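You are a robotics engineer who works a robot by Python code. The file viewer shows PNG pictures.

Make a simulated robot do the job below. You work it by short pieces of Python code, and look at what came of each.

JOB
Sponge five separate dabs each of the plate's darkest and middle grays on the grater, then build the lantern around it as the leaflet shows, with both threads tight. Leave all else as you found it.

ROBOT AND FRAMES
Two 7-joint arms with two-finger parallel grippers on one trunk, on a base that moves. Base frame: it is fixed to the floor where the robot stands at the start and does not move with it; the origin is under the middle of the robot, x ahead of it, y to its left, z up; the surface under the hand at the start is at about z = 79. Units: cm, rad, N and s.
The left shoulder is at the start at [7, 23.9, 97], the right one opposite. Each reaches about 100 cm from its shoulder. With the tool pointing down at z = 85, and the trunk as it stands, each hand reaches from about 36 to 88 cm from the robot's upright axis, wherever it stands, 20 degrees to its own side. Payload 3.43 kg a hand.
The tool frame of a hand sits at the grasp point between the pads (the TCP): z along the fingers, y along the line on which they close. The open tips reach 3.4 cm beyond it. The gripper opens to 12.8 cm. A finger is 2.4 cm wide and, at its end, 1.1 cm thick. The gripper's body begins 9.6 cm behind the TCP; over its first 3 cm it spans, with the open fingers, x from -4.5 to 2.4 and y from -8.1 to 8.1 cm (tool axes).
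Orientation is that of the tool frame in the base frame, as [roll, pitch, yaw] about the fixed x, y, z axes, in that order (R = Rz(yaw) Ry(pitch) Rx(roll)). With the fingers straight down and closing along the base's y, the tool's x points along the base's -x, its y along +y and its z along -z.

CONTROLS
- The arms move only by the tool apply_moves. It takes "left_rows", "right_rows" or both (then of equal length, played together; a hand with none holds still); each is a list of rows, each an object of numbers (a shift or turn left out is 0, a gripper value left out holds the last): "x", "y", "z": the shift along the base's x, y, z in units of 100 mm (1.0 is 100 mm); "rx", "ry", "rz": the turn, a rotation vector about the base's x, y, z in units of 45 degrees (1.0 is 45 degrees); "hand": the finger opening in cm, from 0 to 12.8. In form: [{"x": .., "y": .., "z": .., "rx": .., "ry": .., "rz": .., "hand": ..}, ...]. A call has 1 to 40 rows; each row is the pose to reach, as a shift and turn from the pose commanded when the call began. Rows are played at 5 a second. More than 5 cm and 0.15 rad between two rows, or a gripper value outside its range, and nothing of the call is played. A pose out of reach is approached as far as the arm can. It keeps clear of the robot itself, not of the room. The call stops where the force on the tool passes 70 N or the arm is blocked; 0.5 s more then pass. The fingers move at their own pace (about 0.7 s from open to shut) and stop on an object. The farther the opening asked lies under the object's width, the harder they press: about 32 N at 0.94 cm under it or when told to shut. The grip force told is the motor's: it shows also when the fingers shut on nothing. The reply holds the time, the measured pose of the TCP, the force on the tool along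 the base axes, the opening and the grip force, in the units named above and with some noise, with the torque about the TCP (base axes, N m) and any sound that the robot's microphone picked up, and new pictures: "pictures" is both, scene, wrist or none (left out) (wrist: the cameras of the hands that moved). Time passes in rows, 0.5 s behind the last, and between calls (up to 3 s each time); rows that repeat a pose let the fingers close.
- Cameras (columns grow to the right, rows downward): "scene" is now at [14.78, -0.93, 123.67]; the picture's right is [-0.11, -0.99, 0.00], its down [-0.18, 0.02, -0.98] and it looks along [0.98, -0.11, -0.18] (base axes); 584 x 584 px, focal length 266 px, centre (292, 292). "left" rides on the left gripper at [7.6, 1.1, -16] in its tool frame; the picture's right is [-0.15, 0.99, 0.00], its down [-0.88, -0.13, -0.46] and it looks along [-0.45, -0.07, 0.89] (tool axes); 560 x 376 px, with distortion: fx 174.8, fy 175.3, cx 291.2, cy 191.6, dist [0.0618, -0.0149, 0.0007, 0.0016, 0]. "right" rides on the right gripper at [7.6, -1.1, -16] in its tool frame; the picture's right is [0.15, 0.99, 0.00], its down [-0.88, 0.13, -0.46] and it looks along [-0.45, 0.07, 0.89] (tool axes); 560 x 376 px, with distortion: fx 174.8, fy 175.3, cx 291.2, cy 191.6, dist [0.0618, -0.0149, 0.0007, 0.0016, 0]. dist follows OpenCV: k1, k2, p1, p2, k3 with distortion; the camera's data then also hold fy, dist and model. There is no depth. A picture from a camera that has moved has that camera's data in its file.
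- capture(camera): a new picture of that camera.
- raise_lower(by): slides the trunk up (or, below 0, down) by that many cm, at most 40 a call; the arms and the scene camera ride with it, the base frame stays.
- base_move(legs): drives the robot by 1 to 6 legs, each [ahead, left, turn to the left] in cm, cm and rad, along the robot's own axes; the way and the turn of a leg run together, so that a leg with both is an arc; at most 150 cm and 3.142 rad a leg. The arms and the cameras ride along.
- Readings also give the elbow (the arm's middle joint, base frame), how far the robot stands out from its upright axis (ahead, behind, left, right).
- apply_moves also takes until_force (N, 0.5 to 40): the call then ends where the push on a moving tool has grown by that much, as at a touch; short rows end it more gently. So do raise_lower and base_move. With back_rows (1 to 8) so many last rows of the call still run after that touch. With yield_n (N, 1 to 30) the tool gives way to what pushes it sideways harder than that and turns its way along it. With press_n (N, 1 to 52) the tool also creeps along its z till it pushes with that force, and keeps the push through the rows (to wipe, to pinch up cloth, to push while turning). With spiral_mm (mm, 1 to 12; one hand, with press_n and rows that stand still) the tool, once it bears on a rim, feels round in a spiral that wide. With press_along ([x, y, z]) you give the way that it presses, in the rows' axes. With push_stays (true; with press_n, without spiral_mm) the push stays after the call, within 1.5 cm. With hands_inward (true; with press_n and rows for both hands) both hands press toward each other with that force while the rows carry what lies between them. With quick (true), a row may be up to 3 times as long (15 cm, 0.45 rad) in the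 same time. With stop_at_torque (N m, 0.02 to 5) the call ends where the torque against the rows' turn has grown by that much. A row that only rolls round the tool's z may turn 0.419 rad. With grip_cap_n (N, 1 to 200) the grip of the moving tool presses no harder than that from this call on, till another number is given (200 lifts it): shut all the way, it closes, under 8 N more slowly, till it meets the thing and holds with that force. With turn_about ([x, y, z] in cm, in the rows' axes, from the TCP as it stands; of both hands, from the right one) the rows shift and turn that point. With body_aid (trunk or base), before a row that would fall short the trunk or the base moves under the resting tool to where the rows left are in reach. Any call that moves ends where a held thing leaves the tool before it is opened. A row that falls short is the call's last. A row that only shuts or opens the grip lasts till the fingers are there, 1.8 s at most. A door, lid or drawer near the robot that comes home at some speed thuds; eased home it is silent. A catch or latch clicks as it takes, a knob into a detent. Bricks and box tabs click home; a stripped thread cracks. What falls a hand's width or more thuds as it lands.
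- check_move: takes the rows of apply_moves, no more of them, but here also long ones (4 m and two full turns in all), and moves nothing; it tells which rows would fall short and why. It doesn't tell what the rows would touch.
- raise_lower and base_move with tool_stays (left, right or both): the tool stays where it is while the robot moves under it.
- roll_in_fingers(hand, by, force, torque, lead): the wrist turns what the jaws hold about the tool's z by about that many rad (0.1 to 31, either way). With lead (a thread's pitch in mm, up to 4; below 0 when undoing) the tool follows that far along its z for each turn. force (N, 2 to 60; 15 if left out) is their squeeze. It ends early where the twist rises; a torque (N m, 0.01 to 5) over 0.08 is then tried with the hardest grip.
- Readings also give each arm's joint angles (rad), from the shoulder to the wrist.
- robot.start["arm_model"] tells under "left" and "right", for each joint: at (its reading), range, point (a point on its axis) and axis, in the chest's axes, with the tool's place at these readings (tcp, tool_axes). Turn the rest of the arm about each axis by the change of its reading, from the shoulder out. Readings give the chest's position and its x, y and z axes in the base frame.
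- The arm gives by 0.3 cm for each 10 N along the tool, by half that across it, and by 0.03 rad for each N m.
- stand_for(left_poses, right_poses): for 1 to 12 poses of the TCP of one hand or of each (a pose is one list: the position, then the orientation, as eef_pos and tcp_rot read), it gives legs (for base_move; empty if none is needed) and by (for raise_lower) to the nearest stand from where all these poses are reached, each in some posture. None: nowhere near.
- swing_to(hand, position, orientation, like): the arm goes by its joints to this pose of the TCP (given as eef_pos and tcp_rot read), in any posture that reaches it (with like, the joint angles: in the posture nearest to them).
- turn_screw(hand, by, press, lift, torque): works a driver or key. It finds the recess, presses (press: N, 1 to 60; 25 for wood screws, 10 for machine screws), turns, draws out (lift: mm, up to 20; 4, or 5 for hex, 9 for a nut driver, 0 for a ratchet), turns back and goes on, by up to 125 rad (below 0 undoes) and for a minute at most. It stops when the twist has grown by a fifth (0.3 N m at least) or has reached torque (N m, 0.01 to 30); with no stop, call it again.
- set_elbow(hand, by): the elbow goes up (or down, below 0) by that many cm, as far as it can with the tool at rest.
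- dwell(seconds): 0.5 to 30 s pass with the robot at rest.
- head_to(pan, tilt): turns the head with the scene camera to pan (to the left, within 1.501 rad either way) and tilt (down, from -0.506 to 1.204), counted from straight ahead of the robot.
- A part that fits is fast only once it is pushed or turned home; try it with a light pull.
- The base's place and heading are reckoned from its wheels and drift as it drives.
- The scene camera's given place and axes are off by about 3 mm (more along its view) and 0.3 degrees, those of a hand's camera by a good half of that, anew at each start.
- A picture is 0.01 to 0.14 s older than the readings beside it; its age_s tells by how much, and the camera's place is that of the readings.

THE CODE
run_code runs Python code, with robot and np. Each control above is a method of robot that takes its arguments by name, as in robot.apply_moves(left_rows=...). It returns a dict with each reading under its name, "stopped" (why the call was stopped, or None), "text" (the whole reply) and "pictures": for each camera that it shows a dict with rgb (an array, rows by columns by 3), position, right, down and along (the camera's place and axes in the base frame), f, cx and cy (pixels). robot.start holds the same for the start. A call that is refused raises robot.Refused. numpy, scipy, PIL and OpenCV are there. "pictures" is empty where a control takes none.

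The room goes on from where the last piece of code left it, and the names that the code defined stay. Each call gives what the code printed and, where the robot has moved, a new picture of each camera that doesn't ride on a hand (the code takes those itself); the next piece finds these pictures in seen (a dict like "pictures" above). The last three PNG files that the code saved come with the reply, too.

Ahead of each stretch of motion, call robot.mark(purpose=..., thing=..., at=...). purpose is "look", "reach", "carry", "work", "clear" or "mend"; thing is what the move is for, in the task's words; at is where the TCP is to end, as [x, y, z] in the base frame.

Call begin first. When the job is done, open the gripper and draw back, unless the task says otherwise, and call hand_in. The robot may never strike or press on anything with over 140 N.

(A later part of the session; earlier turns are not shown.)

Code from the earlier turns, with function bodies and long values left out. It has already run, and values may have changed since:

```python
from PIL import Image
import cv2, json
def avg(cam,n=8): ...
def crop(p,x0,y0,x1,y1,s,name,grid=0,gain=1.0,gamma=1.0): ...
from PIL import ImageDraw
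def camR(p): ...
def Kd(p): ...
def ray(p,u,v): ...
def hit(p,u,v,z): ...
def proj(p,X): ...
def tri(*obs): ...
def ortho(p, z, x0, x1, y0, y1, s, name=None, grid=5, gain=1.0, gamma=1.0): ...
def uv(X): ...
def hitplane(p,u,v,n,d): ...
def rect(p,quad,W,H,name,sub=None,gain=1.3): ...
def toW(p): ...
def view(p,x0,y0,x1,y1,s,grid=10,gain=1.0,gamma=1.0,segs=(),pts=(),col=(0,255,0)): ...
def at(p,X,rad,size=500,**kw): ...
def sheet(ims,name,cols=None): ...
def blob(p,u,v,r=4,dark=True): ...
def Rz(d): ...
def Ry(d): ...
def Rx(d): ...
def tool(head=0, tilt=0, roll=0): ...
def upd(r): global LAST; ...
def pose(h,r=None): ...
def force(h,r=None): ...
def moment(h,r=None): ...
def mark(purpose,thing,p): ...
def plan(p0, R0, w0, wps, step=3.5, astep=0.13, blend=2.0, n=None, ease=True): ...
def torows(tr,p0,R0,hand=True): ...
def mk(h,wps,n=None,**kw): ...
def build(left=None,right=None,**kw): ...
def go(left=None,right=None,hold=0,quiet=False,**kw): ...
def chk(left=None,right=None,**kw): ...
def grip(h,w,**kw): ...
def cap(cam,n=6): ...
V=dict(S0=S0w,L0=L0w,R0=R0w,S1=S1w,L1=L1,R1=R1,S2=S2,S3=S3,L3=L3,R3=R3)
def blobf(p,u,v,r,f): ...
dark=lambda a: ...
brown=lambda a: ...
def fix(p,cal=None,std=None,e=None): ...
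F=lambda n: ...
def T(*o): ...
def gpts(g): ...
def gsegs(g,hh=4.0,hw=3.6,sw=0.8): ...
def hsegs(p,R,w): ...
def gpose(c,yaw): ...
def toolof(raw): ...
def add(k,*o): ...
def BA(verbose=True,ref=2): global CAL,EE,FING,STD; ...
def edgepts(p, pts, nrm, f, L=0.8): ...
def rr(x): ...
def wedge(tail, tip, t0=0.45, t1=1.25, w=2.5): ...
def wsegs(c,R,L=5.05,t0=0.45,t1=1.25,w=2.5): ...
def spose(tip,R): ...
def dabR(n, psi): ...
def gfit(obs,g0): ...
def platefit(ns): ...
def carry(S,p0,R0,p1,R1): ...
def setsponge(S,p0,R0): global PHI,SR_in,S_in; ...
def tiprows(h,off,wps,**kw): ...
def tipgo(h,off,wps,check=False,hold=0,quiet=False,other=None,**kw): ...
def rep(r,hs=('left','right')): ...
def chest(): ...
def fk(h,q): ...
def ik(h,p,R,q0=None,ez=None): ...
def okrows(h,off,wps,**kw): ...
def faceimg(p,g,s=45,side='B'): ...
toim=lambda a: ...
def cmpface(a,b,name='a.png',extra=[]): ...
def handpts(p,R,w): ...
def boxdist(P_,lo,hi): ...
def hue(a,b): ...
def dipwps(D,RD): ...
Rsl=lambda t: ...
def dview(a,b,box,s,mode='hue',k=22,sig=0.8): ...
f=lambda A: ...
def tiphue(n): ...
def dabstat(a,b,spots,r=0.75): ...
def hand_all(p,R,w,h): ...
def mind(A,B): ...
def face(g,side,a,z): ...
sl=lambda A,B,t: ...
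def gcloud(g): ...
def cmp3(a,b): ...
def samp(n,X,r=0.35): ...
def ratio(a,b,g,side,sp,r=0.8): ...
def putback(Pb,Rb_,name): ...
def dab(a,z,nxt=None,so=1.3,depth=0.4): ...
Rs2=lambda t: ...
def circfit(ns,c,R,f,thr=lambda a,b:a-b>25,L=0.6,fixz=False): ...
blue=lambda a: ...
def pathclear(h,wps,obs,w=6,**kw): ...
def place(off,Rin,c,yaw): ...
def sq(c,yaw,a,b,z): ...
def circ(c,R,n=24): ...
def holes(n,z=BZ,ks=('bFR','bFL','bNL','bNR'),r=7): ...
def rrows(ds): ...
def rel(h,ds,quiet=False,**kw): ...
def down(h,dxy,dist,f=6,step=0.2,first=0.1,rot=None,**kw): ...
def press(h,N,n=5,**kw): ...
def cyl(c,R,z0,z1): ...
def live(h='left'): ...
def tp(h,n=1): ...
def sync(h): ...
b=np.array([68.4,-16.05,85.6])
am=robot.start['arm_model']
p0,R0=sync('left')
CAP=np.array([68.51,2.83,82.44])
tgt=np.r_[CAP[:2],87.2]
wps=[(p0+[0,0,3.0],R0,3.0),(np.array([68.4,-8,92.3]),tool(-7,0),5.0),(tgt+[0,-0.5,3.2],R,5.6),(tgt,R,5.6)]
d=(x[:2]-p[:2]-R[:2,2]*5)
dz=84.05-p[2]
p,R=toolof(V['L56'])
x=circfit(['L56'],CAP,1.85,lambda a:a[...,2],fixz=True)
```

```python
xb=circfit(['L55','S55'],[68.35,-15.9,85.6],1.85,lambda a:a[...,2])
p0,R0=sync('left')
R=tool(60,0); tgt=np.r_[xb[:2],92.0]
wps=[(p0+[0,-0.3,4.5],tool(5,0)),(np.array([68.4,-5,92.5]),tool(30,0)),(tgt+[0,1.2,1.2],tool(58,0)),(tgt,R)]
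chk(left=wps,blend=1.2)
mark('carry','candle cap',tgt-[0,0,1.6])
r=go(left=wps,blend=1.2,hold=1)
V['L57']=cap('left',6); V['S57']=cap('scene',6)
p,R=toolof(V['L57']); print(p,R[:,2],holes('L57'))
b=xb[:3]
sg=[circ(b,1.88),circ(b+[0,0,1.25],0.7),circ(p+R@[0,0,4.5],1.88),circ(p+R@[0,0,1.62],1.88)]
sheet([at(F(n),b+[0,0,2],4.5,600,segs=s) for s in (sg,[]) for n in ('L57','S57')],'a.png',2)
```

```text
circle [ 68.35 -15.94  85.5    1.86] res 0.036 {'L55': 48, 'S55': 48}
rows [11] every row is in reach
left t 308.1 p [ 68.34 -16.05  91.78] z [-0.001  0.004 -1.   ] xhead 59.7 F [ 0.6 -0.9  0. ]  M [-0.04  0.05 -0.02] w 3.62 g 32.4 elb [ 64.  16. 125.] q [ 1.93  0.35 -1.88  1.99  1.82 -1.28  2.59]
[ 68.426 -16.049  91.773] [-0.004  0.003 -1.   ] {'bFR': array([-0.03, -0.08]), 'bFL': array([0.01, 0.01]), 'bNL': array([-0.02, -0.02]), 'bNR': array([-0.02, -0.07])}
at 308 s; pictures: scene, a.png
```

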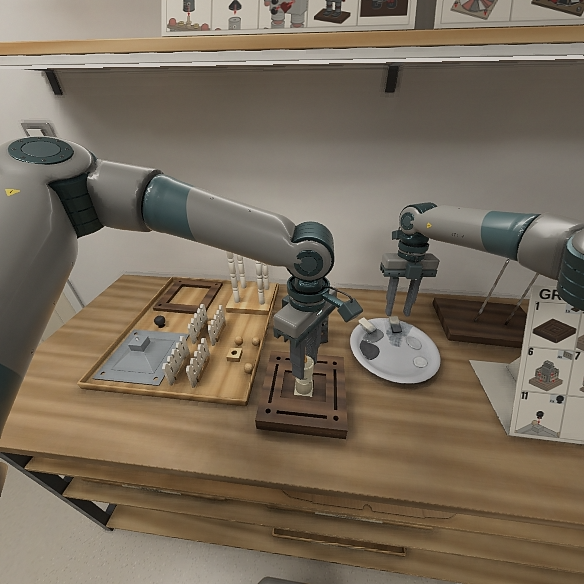

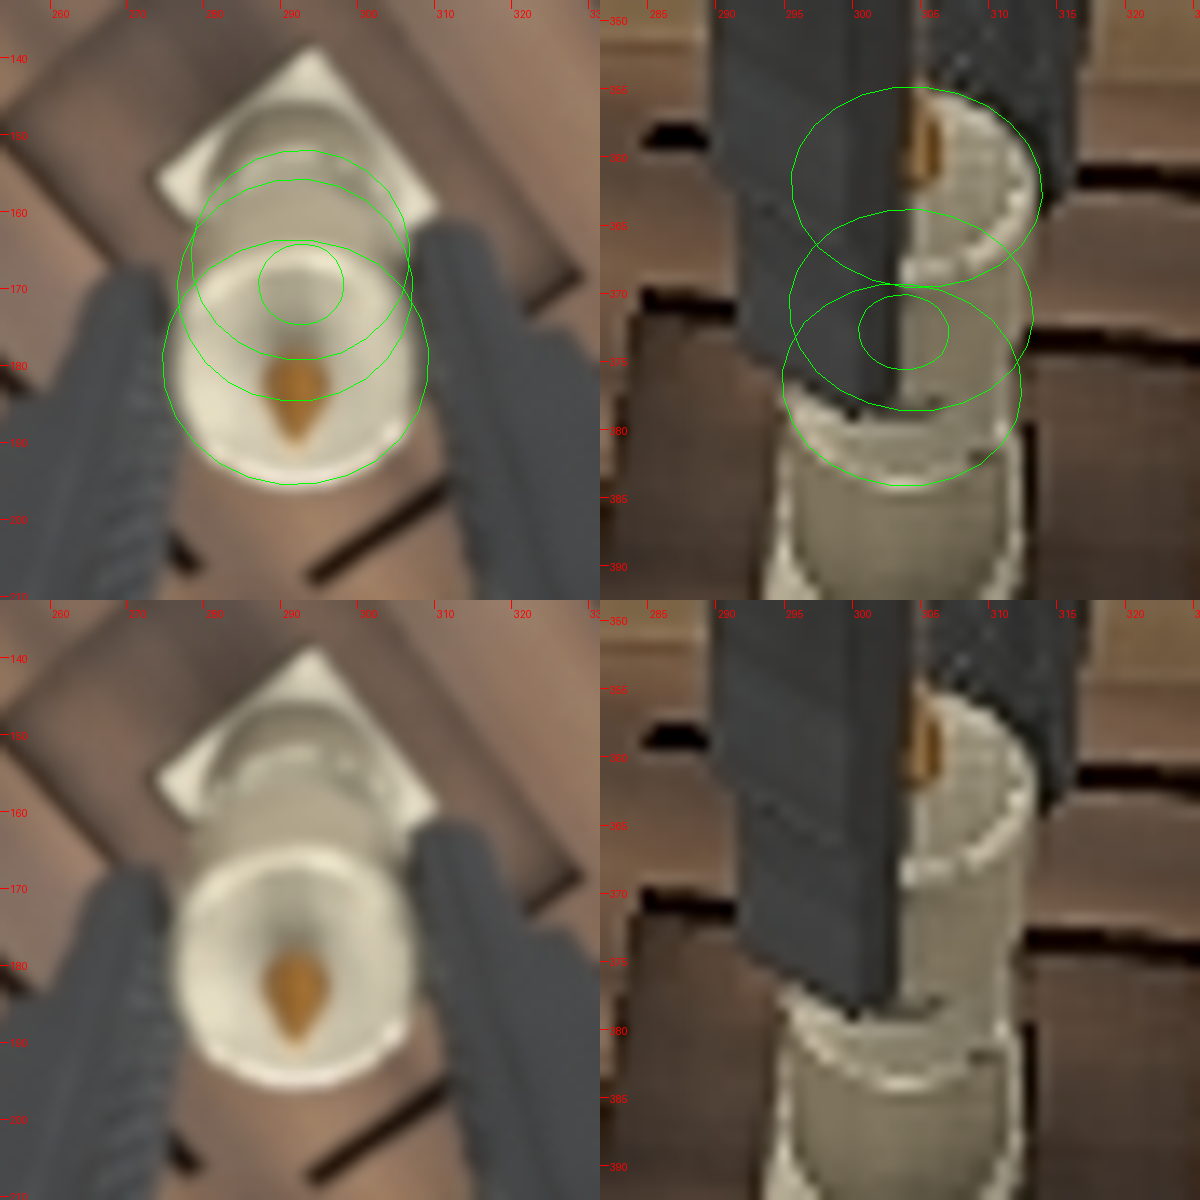

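```python
r=down('left',(-0.06,0.08),2.1,f=4,step=0.18,first=0.1)
print(tp('left')[0])
V['L58']=cap('left',4); V['S58']=cap('scene',4)
sheet([at(F(n),b+[0,0,1.5],4.5,600) for n in ('L58','S58')],'a.png',2)
```

```text
left t 310.1 p [ 68.31 -15.96  91.04] z [-0.001  0.004 -1.   ] xhead 59.7 F [-0.1 -0.6  0.2]  M [-0.01 -0.04 -0.01] w 3.62 g 31.4 elb [ 64.  16. 124.] q [ 1.92  0.35 -1.88  2.    1.8  -1.27  2.6 ]
  >> ["stopped in row 7 (left hand): the force on the tool changed by as much as was asked; the commanded pose now lies on the row's line, as far along as the tool got"]
[ 68.329 -15.889  90.955]
at 310 s; pictures: scene, a.png
```

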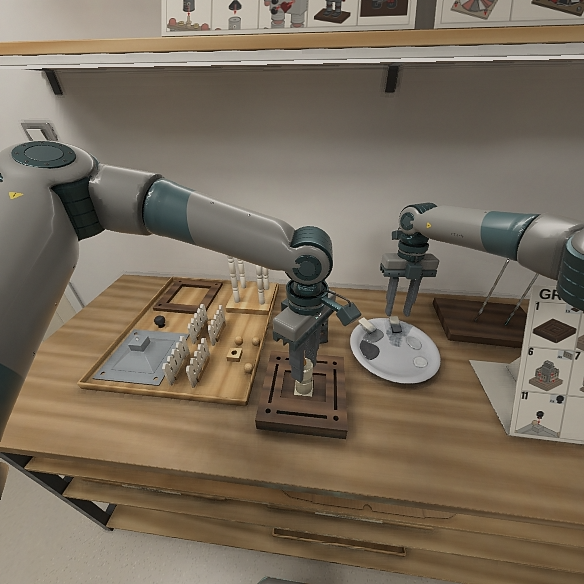

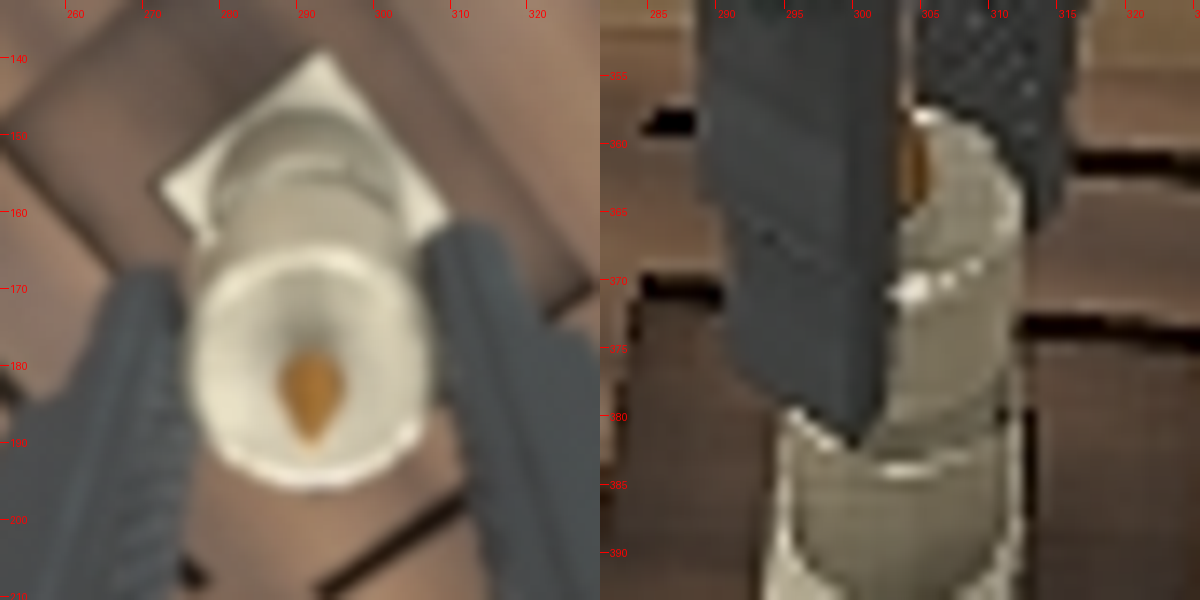

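```python
def twist(h,ang,n,hold=0,**kw):
    p,R=tp(h); z=R[:,2]
    z=np.array([0,0,-1.0])
    a=np.r_[0.5,np.ones(n-2),0.6] if n>=4 else np.ones(n); a=np.cumsum(a)/a.sum()*ang
    ds=[(0,0,0,{'rot':list(np.degrees(t)*z)}) for t in a]; ds+=[ds[-1]]*hold
    r=rel(h,ds,**kw); p2,R2=tp(h); print('   dz',(p2-p).round(3),'at',p2.round(2)); return r
mark('work','candle cap',[68.33,-15.93,90.2])
r=twist('left',2.6,9,press_n=6,stop_at_torque=0.15)
V['S59']=cap('scene',4); V['L59']=cap('left',4)
sheet([at(F(n),b+[0,0,1.5],4.5,600) for n in ('L59','S59')],'a.png',2)
```

```text
left t 312.6 p [ 68.32 -15.96  90.35] z [-0.001 -0.005 -1.   ] xhead -89.3 F [ 0.7 -1.1  7.3]  M [0.04 0.01 0.04] w 3.62 g 32.2 elb [ 65.  18. 117.] q [ 1.74  0.39 -1.69  2.    1.69 -1.46  0.04]
   dz [-0.06  -0.082 -0.592] at [ 68.27 -15.97  90.36]
at 313 s; pictures: scene, a.png
```

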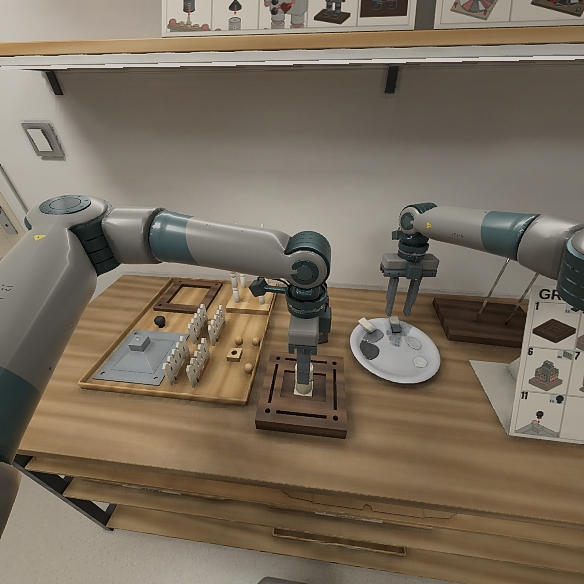

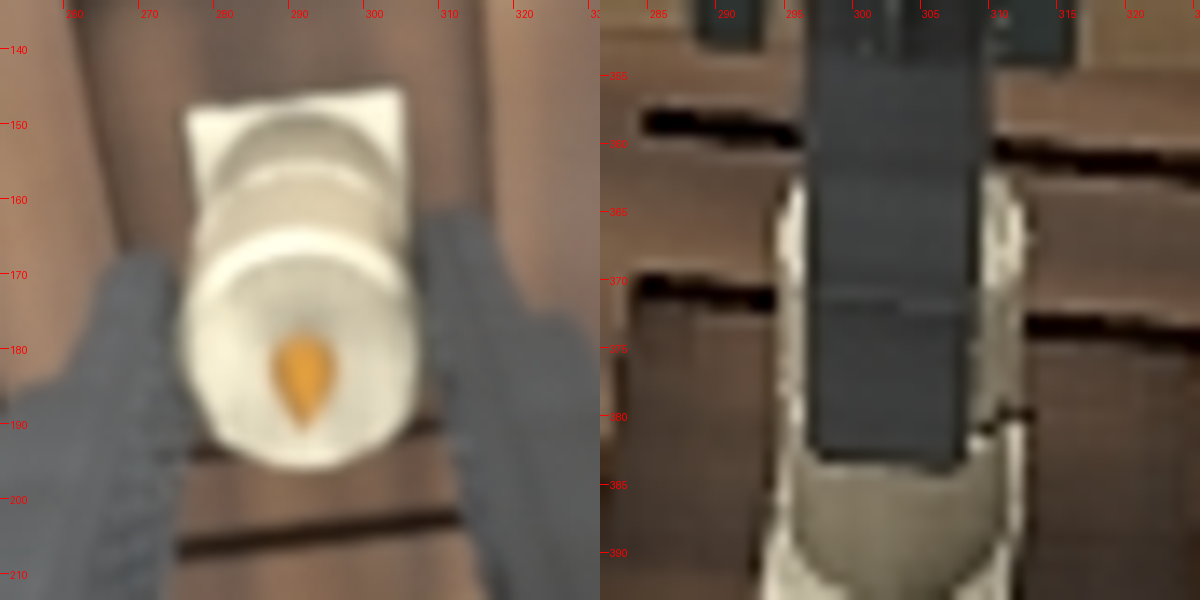

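```python
r=twist('left',2.8,10,press_n=6,stop_at_torque=0.15)
V['S60']=cap('scene',4); V['L60']=cap('left',4)
sheet([at(F(n),b+[0,0,1.5],4.5,600) for n in ('L60','S60')],'a.png',2)
```

```text
left t 315.2 p [ 68.3  -15.95  90.28] z [ 0.003 -0.001 -1.   ] xhead 110.5 F [ 1.9 -2.2  4.1]  M [-0.1  -0.15  0.02] w 3.62 g 31.5 elb [ 66.  18. 113.] q [ 1.63  0.39 -1.55  2.    1.63 -1.59 -2.74]
   dz [ 0.208 -0.159 -0.185] at [ 68.48 -16.13  90.18]
at 315 s; pictures: scene, a.png
```

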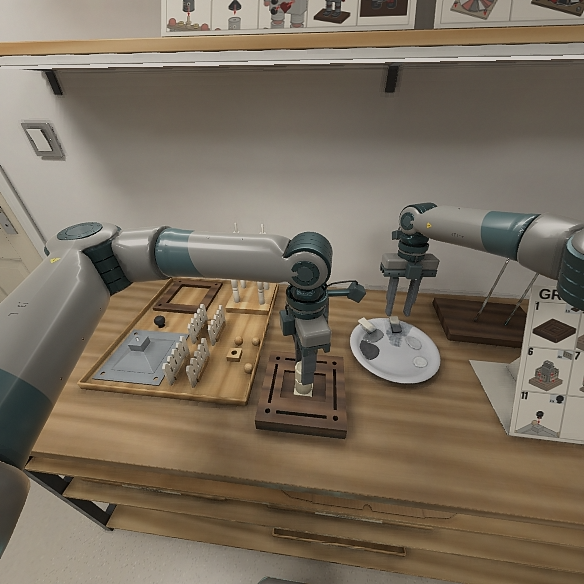

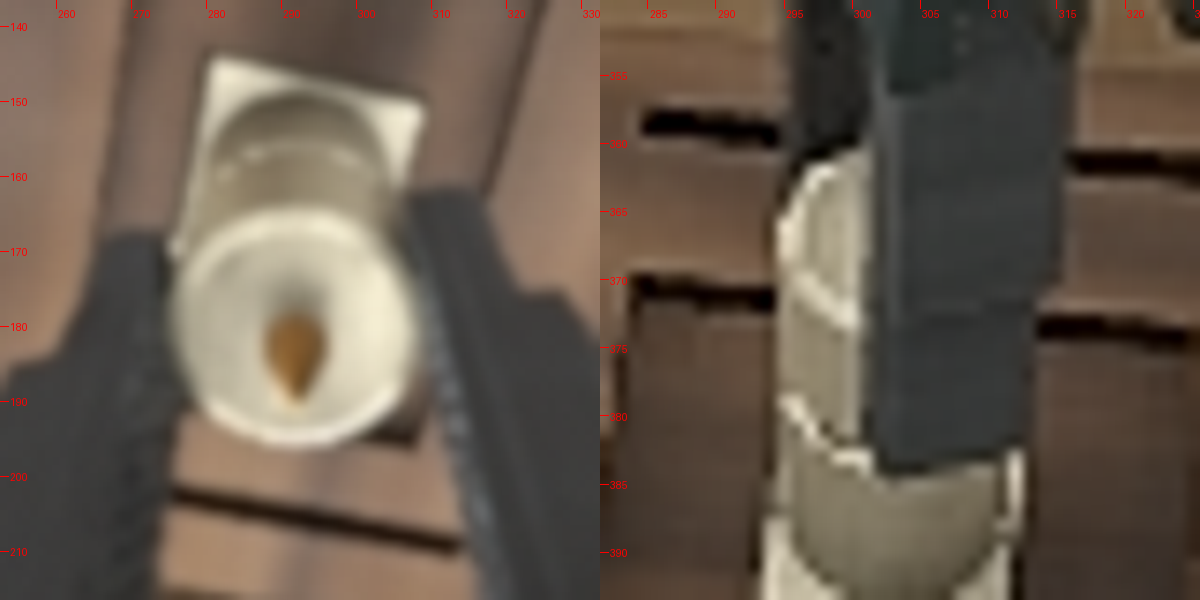

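```python
def regrip(h,ang,wo,n,dz=0.1,**kw):
    a=np.r_[0.5,np.ones(n-2),0.6]; a=np.cumsum(a)/a.sum()*ang
    ds=[(0,0,dz*.5,{'hand':wo})]*2+[(0,0,dz,{'rot':[0,0,np.degrees(t)],'hand':wo}) for t in a]
    ds+=[(0,0,dz,{'rot':[0,0,np.degrees(ang)],'hand':0})]*4
    r=rel(h,ds,**kw); print(tp(h)[0].round(2)); return r
r=regrip('left',5.3,4.8,14,dz=0.15)
V['S61']=cap('scene',4); V['L61']=cap('left',4)
r=twist('left',5.3,20,press_n=6,stop_at_torque=0.1)
V['S62']=cap('scene',4); V['L62']=cap('left',4)
sheet([at(F(n),b+[0,0,1.5],4.5,600) for n in ('L61','S61','L62','S62')],'a.png',2)
print(holes('L62'),holes('S62'))
```

```text
left t 320.6 p [ 68.37 -15.88  90.18] z [ 0.001  0.003 -1.   ] xhead 54.4 F [ 0.  -0.9 -1.2] Fm [ 0.42 -0.95 -0.03] M [-0.08 -0.02  0.04] w 3.55 g 32.3 elb [ 65.  17. 118.] q [ 1.75  0.38 -1.71  2.    1.69 -1.44  2.55]
[ 68.36 -15.94  90.26]
left t 325.2 p [ 68.25 -15.96  89.99] z [ 0.002 -0.    -1.   ] xhead 110.4 F [0.4 0.1 6.9]  M [-0.01  0.18  0.08] w 3.55 g 31.9 elb [ 66.  18. 112.] q [ 1.58  0.39 -1.5   2.    1.6  -1.63 -2.74]
   dz [-0.086 -0.065 -0.239] at [ 68.28 -16.01  90.02]
{'bFR': array([-0.02, -0.13]), 'bFL': array([-0.02, -0.08]), 'bNR': array([-0.04, -0.11])} {'bNL': array([-0.  ,  0.07]), 'bNR': array([-0.04,  0.08])}
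at 325 s; pictures: scene, a.png
```

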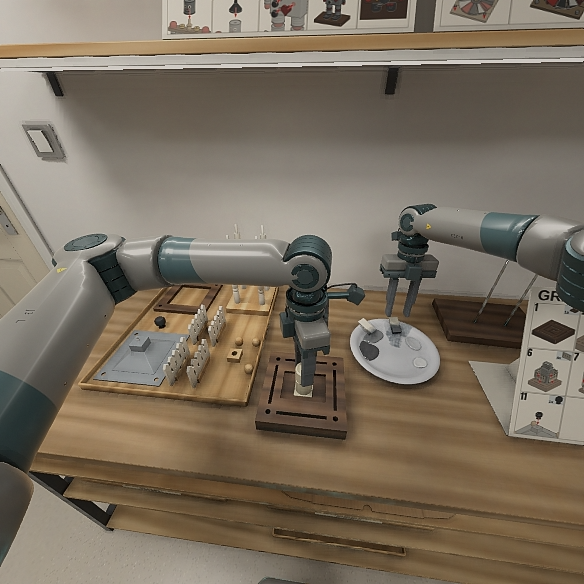

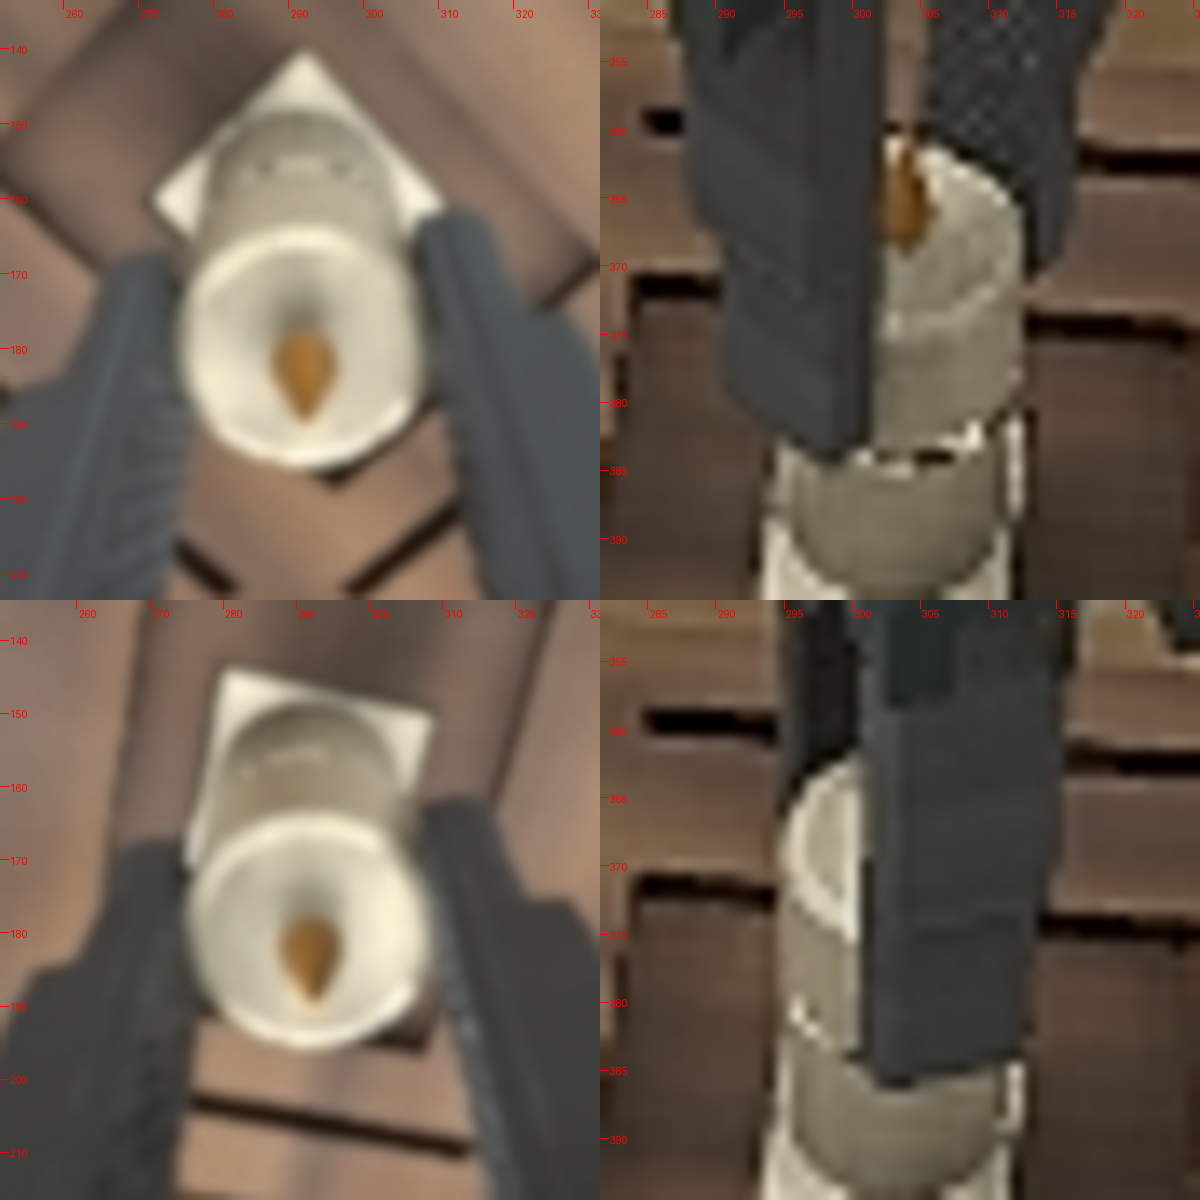

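```python
r=regrip('left',4.6,4.8,12,dz=0.15)
r=twist('left',4.6,24,press_n=6,stop_at_torque=0.12)
V['S63']=cap('scene',4); V['L63']=cap('left',4)
sheet([at(F(n),b+[0,0,1.5],4.5,600) for n in ('L63','S63')],'a.png',2)
print(holes('L63'),holes('S63'))
```

```text
left t 330.2 p [ 68.25 -15.96  89.98] z [ 0.005  0.004 -1.   ] xhead 14.1 F [ 0.3 -1.  -0.2] Fm [ 0.23 -0.94 -0.22] M [-0.09 -0.03  0.04] w 3.5 g 32.1 elb [ 66.  18. 113.] q [ 1.64  0.39 -1.57  2.01  1.63 -1.57  1.86]
[ 68.32 -16.01  90.01]
left t 333.8 p [ 68.48 -15.83  89.82] z [ 0.002 -0.013 -1.   ] xhead -135.4 F [ 1.2 -1.4 -1.3]  M [-0.12 -0.09 -0.19] w 3.5 g 31.7 elb [ 66.  18. 111.] q [ 1.57  0.4  -1.48  2.01  1.6  -1.64 -0.75]
  >> ['stopped in row 16 (left hand): the torque grew by the amount asked; the commanded pose is now the measured one']
   dz [ 0.103  0.146 -0.147] at [ 68.42 -15.87  89.87]
{'bFR': array([0.04, 0.05]), 'bFL': array([0.03, 0.08]), 'bNL': array([-0.  ,  0.05]), 'bNR': array([-0.04, -0.03])} {'bNL': array([-0.  ,  0.08]), 'bNR': array([-0.05,  0.06])}
at 334 s; pictures: scene, a.png
```

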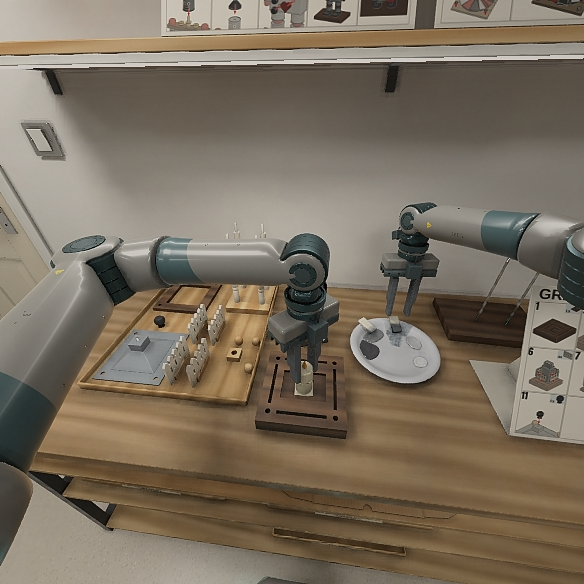

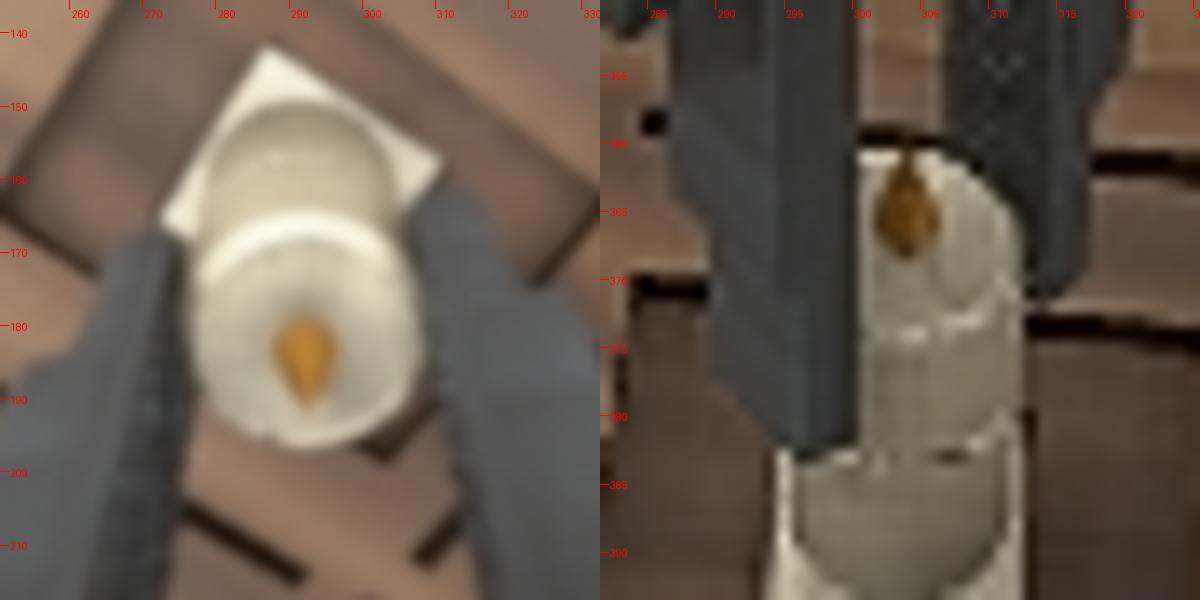

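```python
r=twist('left',0.12,4,hold=2,press_n=6)
print([ (k,r[k]) for k in r if 'torque' in k or 'moment' in k])
```

```text
left t 335.1 p [ 68.49 -15.85  89.8 ] z [ 0.005 -0.016 -1.   ] xhead -141.2 F [ 0.8 -1.   4.6] Fm [ 0.27 -1.51  6.05] M [-0.09 -0.02  0.21] w 3.5 g 31.9 elb [ 66.  18. 111.] q [ 1.57  0.4  -1.48  2.01  1.6  -1.64 -0.86]
   dz [-0.08  -0.085  0.041] at [ 68.34 -15.95  89.91]
[('left_moment', [-0.08, -0.04, 0.21]), ('right_moment', [-0.03, 0.0, -0.03])]
at 335 s; pictures: scene
```

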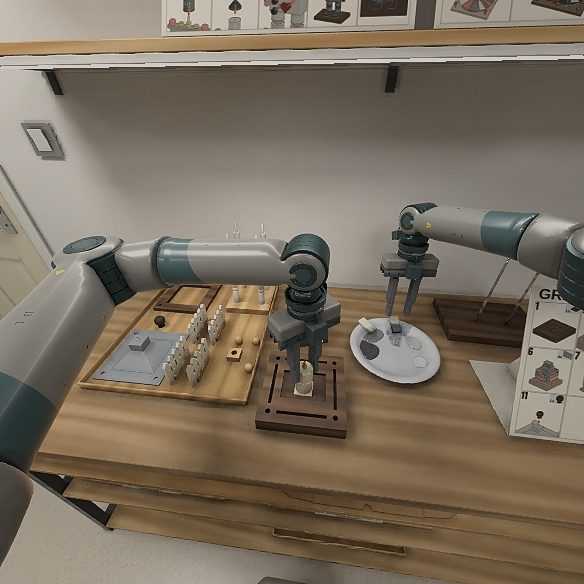

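```python
r=twist('left',0.15,4,hold=2)
V['S64']=cap('scene',4); V['L64']=cap('left',4)
print(holes('L64'),holes('S64'))
sheet([at(F(n),b+[0,0,1.5],4.5,600) for n in ('L64','S64')],'a.png',2)
```

```text
left t 336.4 p [ 68.51 -15.85  89.8 ] z [ 0.002 -0.013 -1.   ] xhead -149.3 F [-0.3 -0.6  4. ] Fm [-0.01 -0.06  4.33] M [0.   0.01 0.53] w 3.5 g 31.7 elb [ 66.  18. 111.] q [ 1.56  0.4  -1.48  2.    1.6  -1.64 -1.  ]
   dz [ 0.043  0.036 -0.019] at [ 68.39 -15.92  89.89]
{'bFR': array([-0.04, -0.01]), 'bFL': array([-0.02,  0.04]), 'bNL': array([-0.1 ,  0.04]), 'bNR': array([-0.44, -0.48])} {'bNL': array([-0.03,  0.07]), 'bNR': array([-0.05,  0.07])}
at 336 s; pictures: scene, a.png
```

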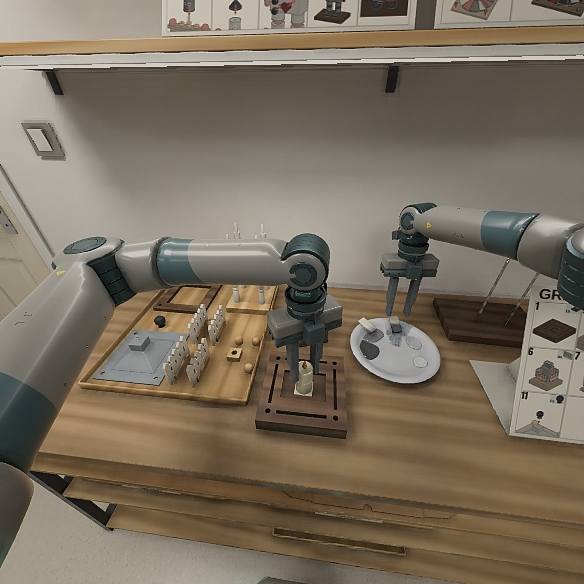

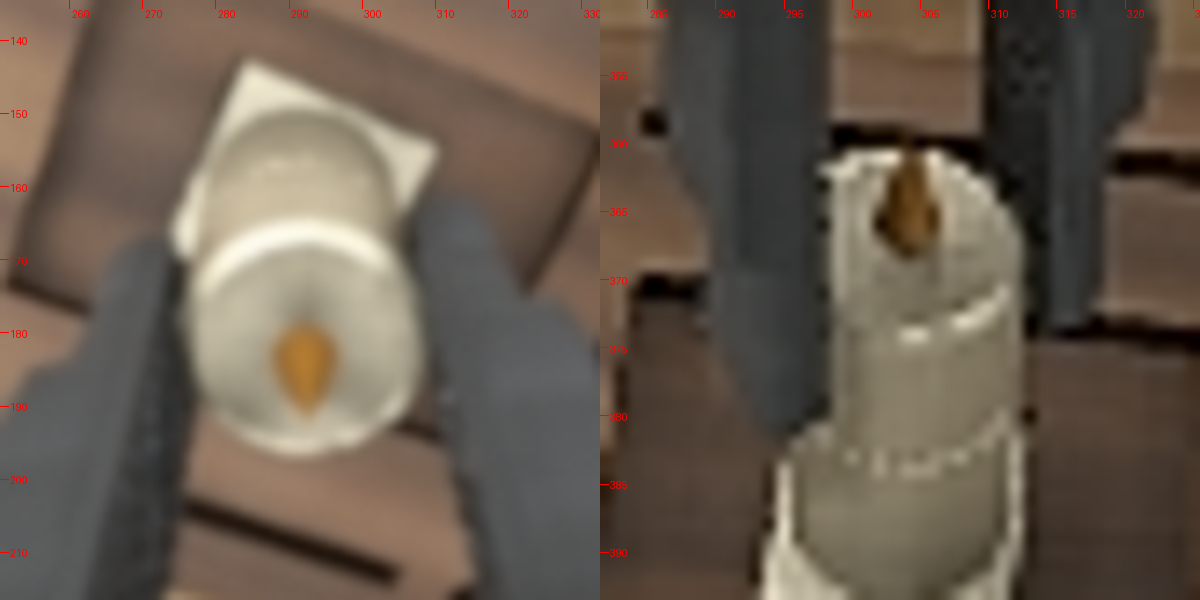

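```python
ims=[at(F(n),[78,12,83],14,900,gain=g) for n,g in (('S55',1.2),('S63',1.2),('L50',1),('L55',1))]
sheet(ims,'a.png',2)
ims=[at(F(n),[78,12,83],14,900,gain=g) for n,g in (('L44',1),('L1',1),('L53',1),('R3',1))]
sheet(ims,'b.png',2)
```

```text
Traceback (most recent call last):
  File "code101", line 3, in <module>
    ims=[at(F(n),[78,12,83],14,900,gain=g) for n,g in (('L44',1),('L1',1),('L53',1),('R3',1))]
         ~~^^^^^^^^^^^^^^^^^^^^^^^^^^^^^^^
  File "code9", line 24, in at
    return view(p,x-h,y-h,x+h,y+h,size/(2*h),**kw)
  File "code9", line 4, in view
    im=Image.fromarray(a).crop((x0,y0,x1,y1)).resize((int((x1-x0)*s),int((y1-y0)*s)),Image.BICUBIC)
       ~~~~~~~~~~~~~~~~~~~~~~~^^^^^^^^^^^^^^^
PIL.Image.DecompressionBombError: Image size (833823376 pixels) exceeds limit of 178956970 pixels, could be decompression bomb DOS attack.
at 336 s; pictures: a.png
```

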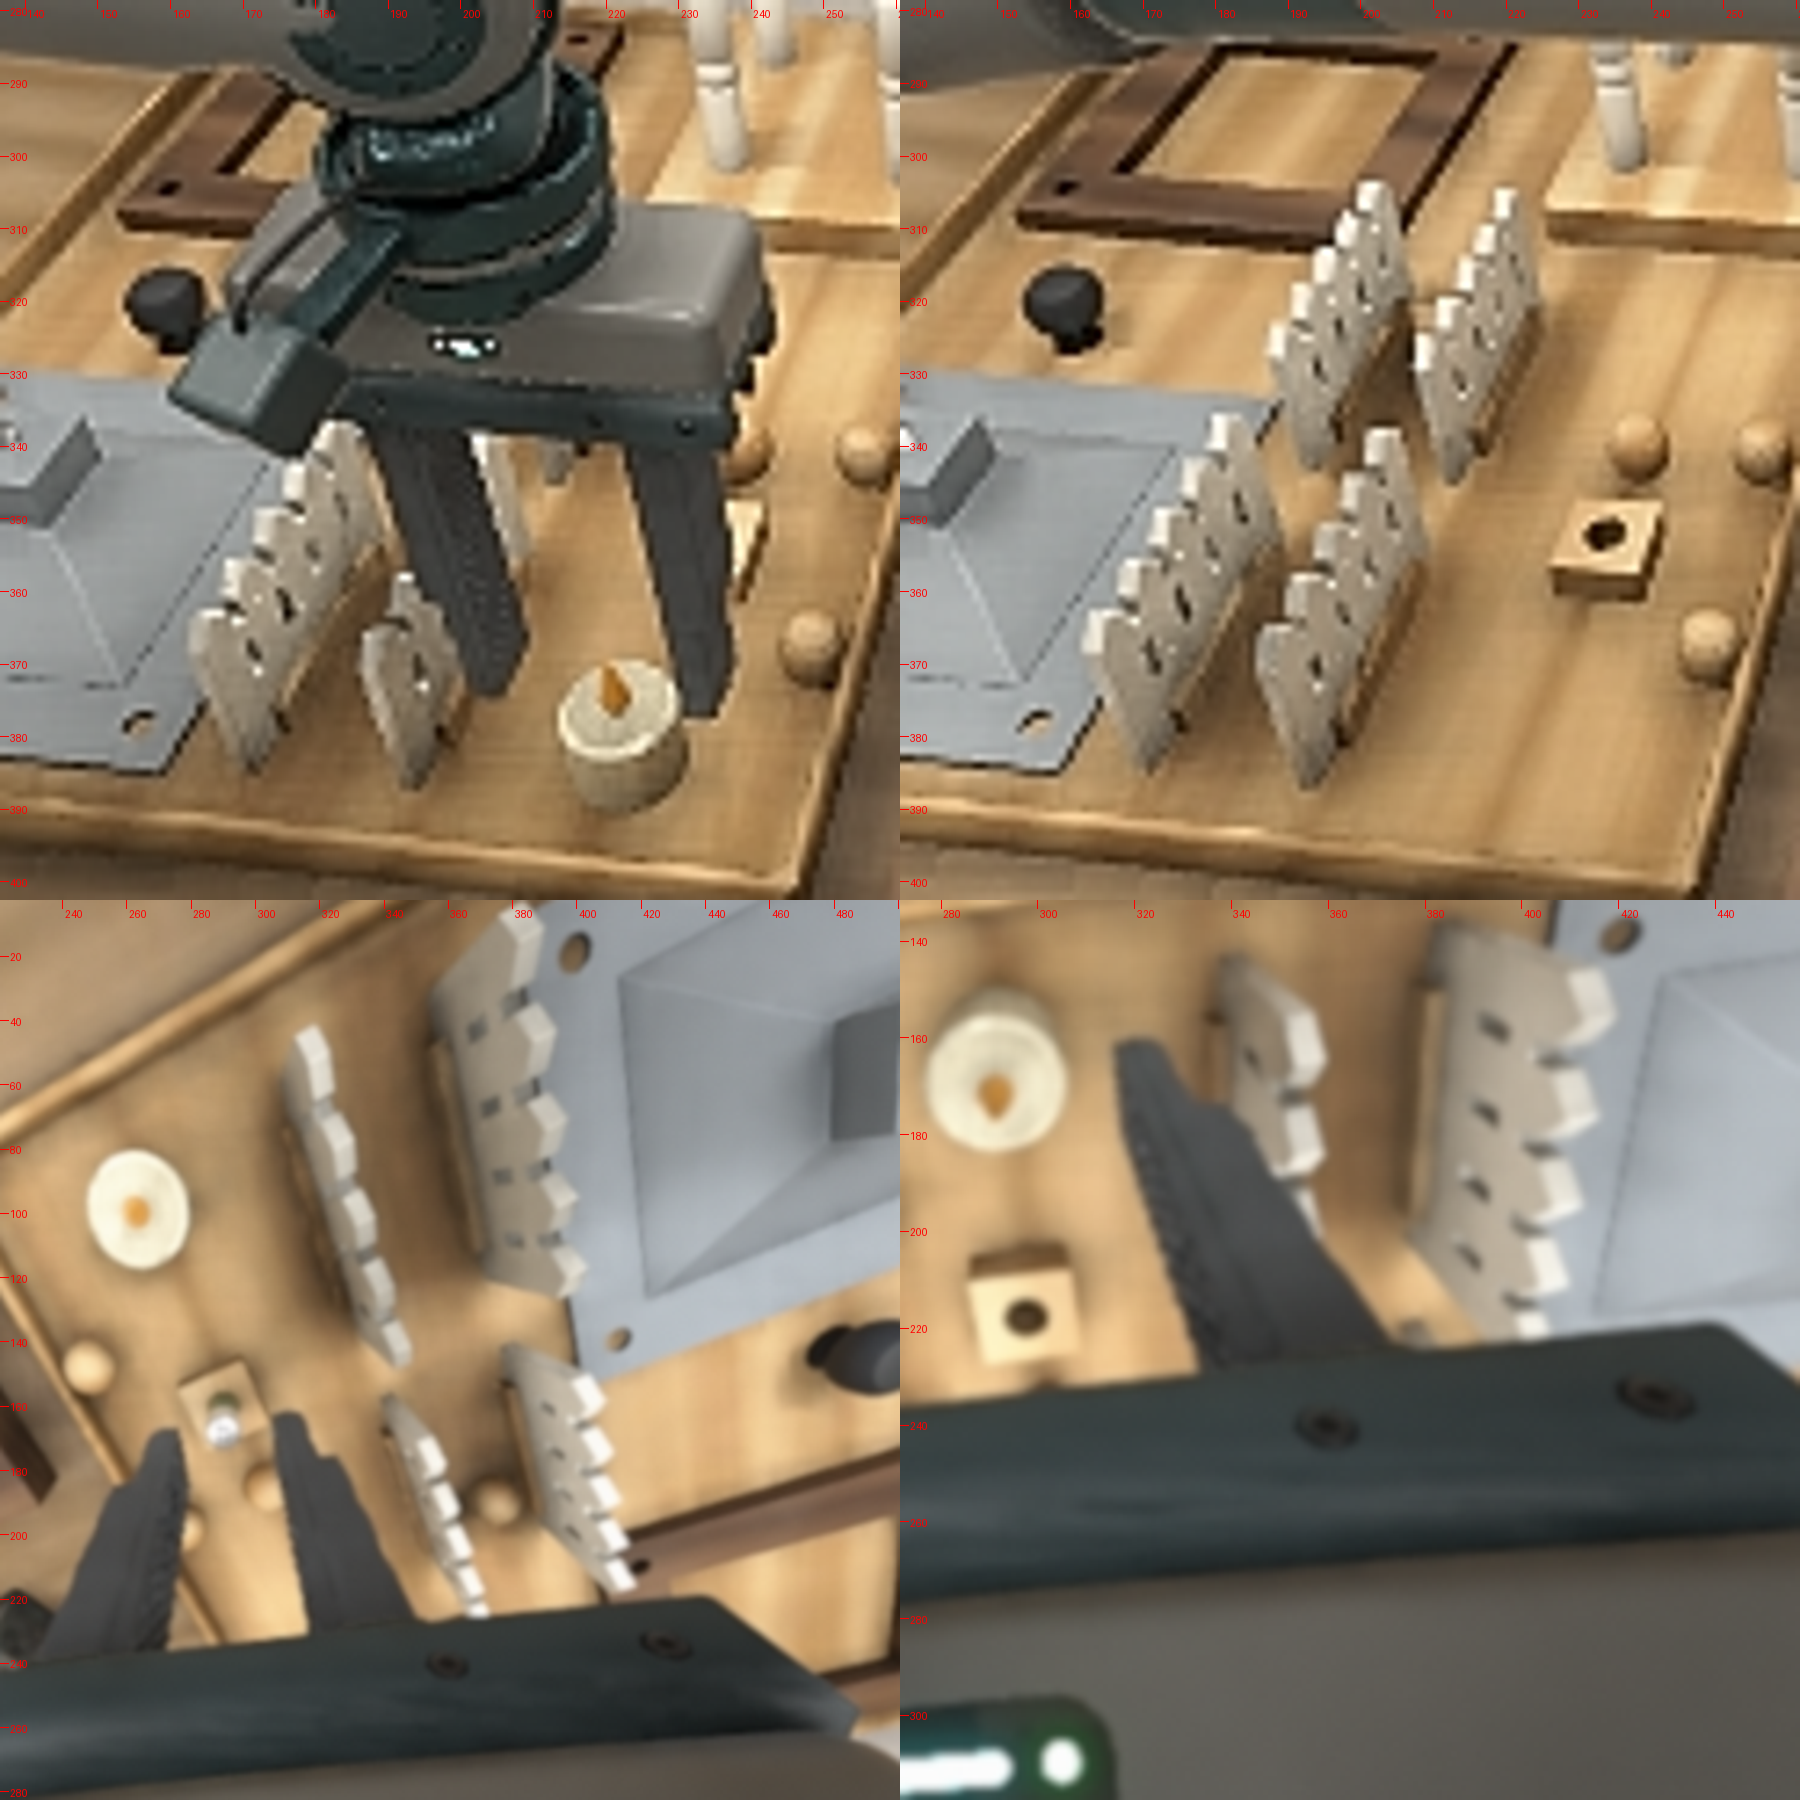

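```python
def vortho(p,v,u0,u1,z0,z1,s,gain=1.0,axis='u'):
    us=u0+(np.arange(int((u1-u0)*s))+.5)/s; zs=z1-(np.arange(int((z1-z0)*s))+.5)/s
    Z,U=np.meshgrid(zs,us,indexing='ij')
    X=np.stack([U,np.full_like(U,v),Z],-1) if axis=='u' else np.stack([np.full_like(U,v),U,Z],-1)
    uv=proj(p,X).astype(np.float32)
    a=cv2.remap(p['rgb'].astype(np.float32),uv[...,0],uv[...,1],cv2.INTER_CUBIC)
    im=Image.fromarray(np.clip(a*gain,0,255).astype(np.uint8)); d=ImageDraw.Draw(im)
    for u in range(int(np.ceil(u0)),int(u1)+1):
        if u%2==0: d.text(((u-u0)*s-5,2),str(u),fill=(255,0,0))
        for z in range(int(np.ceil(z0)),int(z1)+1):
            d.ellipse([(u-u0)*s-1,(z1-z)*s-1,(u-u0)*s+1,(z1-z)*s+1],fill=(255,0,0))
    for z in range(int(np.ceil(z0)),int(z1)+1): d.text((2,(z1-z)*s-5),str(z),fill=(255,0,0))
    return im
def vis(n,X):
    q=proj(F(n),X); h,w=V[n]['rgb'].shape[:2]; return 0<q[0]<w and 0<q[1]<h
ns=[n for n in ('L50','L55','L56','L51','L53','L54','L57','L58','L59','L60','L61','L63','L46','L47','L49','L44','L1','L3','L4') if vis(n,[72,14.7,84])]
print(ns,[F(n)['position'].round(0) for n in ns])
sheet([vortho(F(n),14.55,64,92,78.5,88.5,30) for n in ns[:12]]+[vortho(F('S63'),14.55,64,92,78.5,88.5,30)],'a.png',2)
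```

```text
['L50', 'L55', 'L56', 'L51', 'L53', 'L57', 'L58', 'L60', 'L61', 'L1', 'L3'] [array([ 70.,   6., 106.]), array([ 61.,   4., 103.]), array([ 61.,   4., 100.]), array([ 70.,   5., 103.]), array([ 61., -13., 109.]), array([ 64., -22., 108.]), array([ 64., -22., 107.]), array([ 70., -24., 106.]), array([ 63., -22., 106.]), array([ 75.,  -7., 116.]), array([ 75.,  16., 116.])]
at 336 s; pictures: a.png
```

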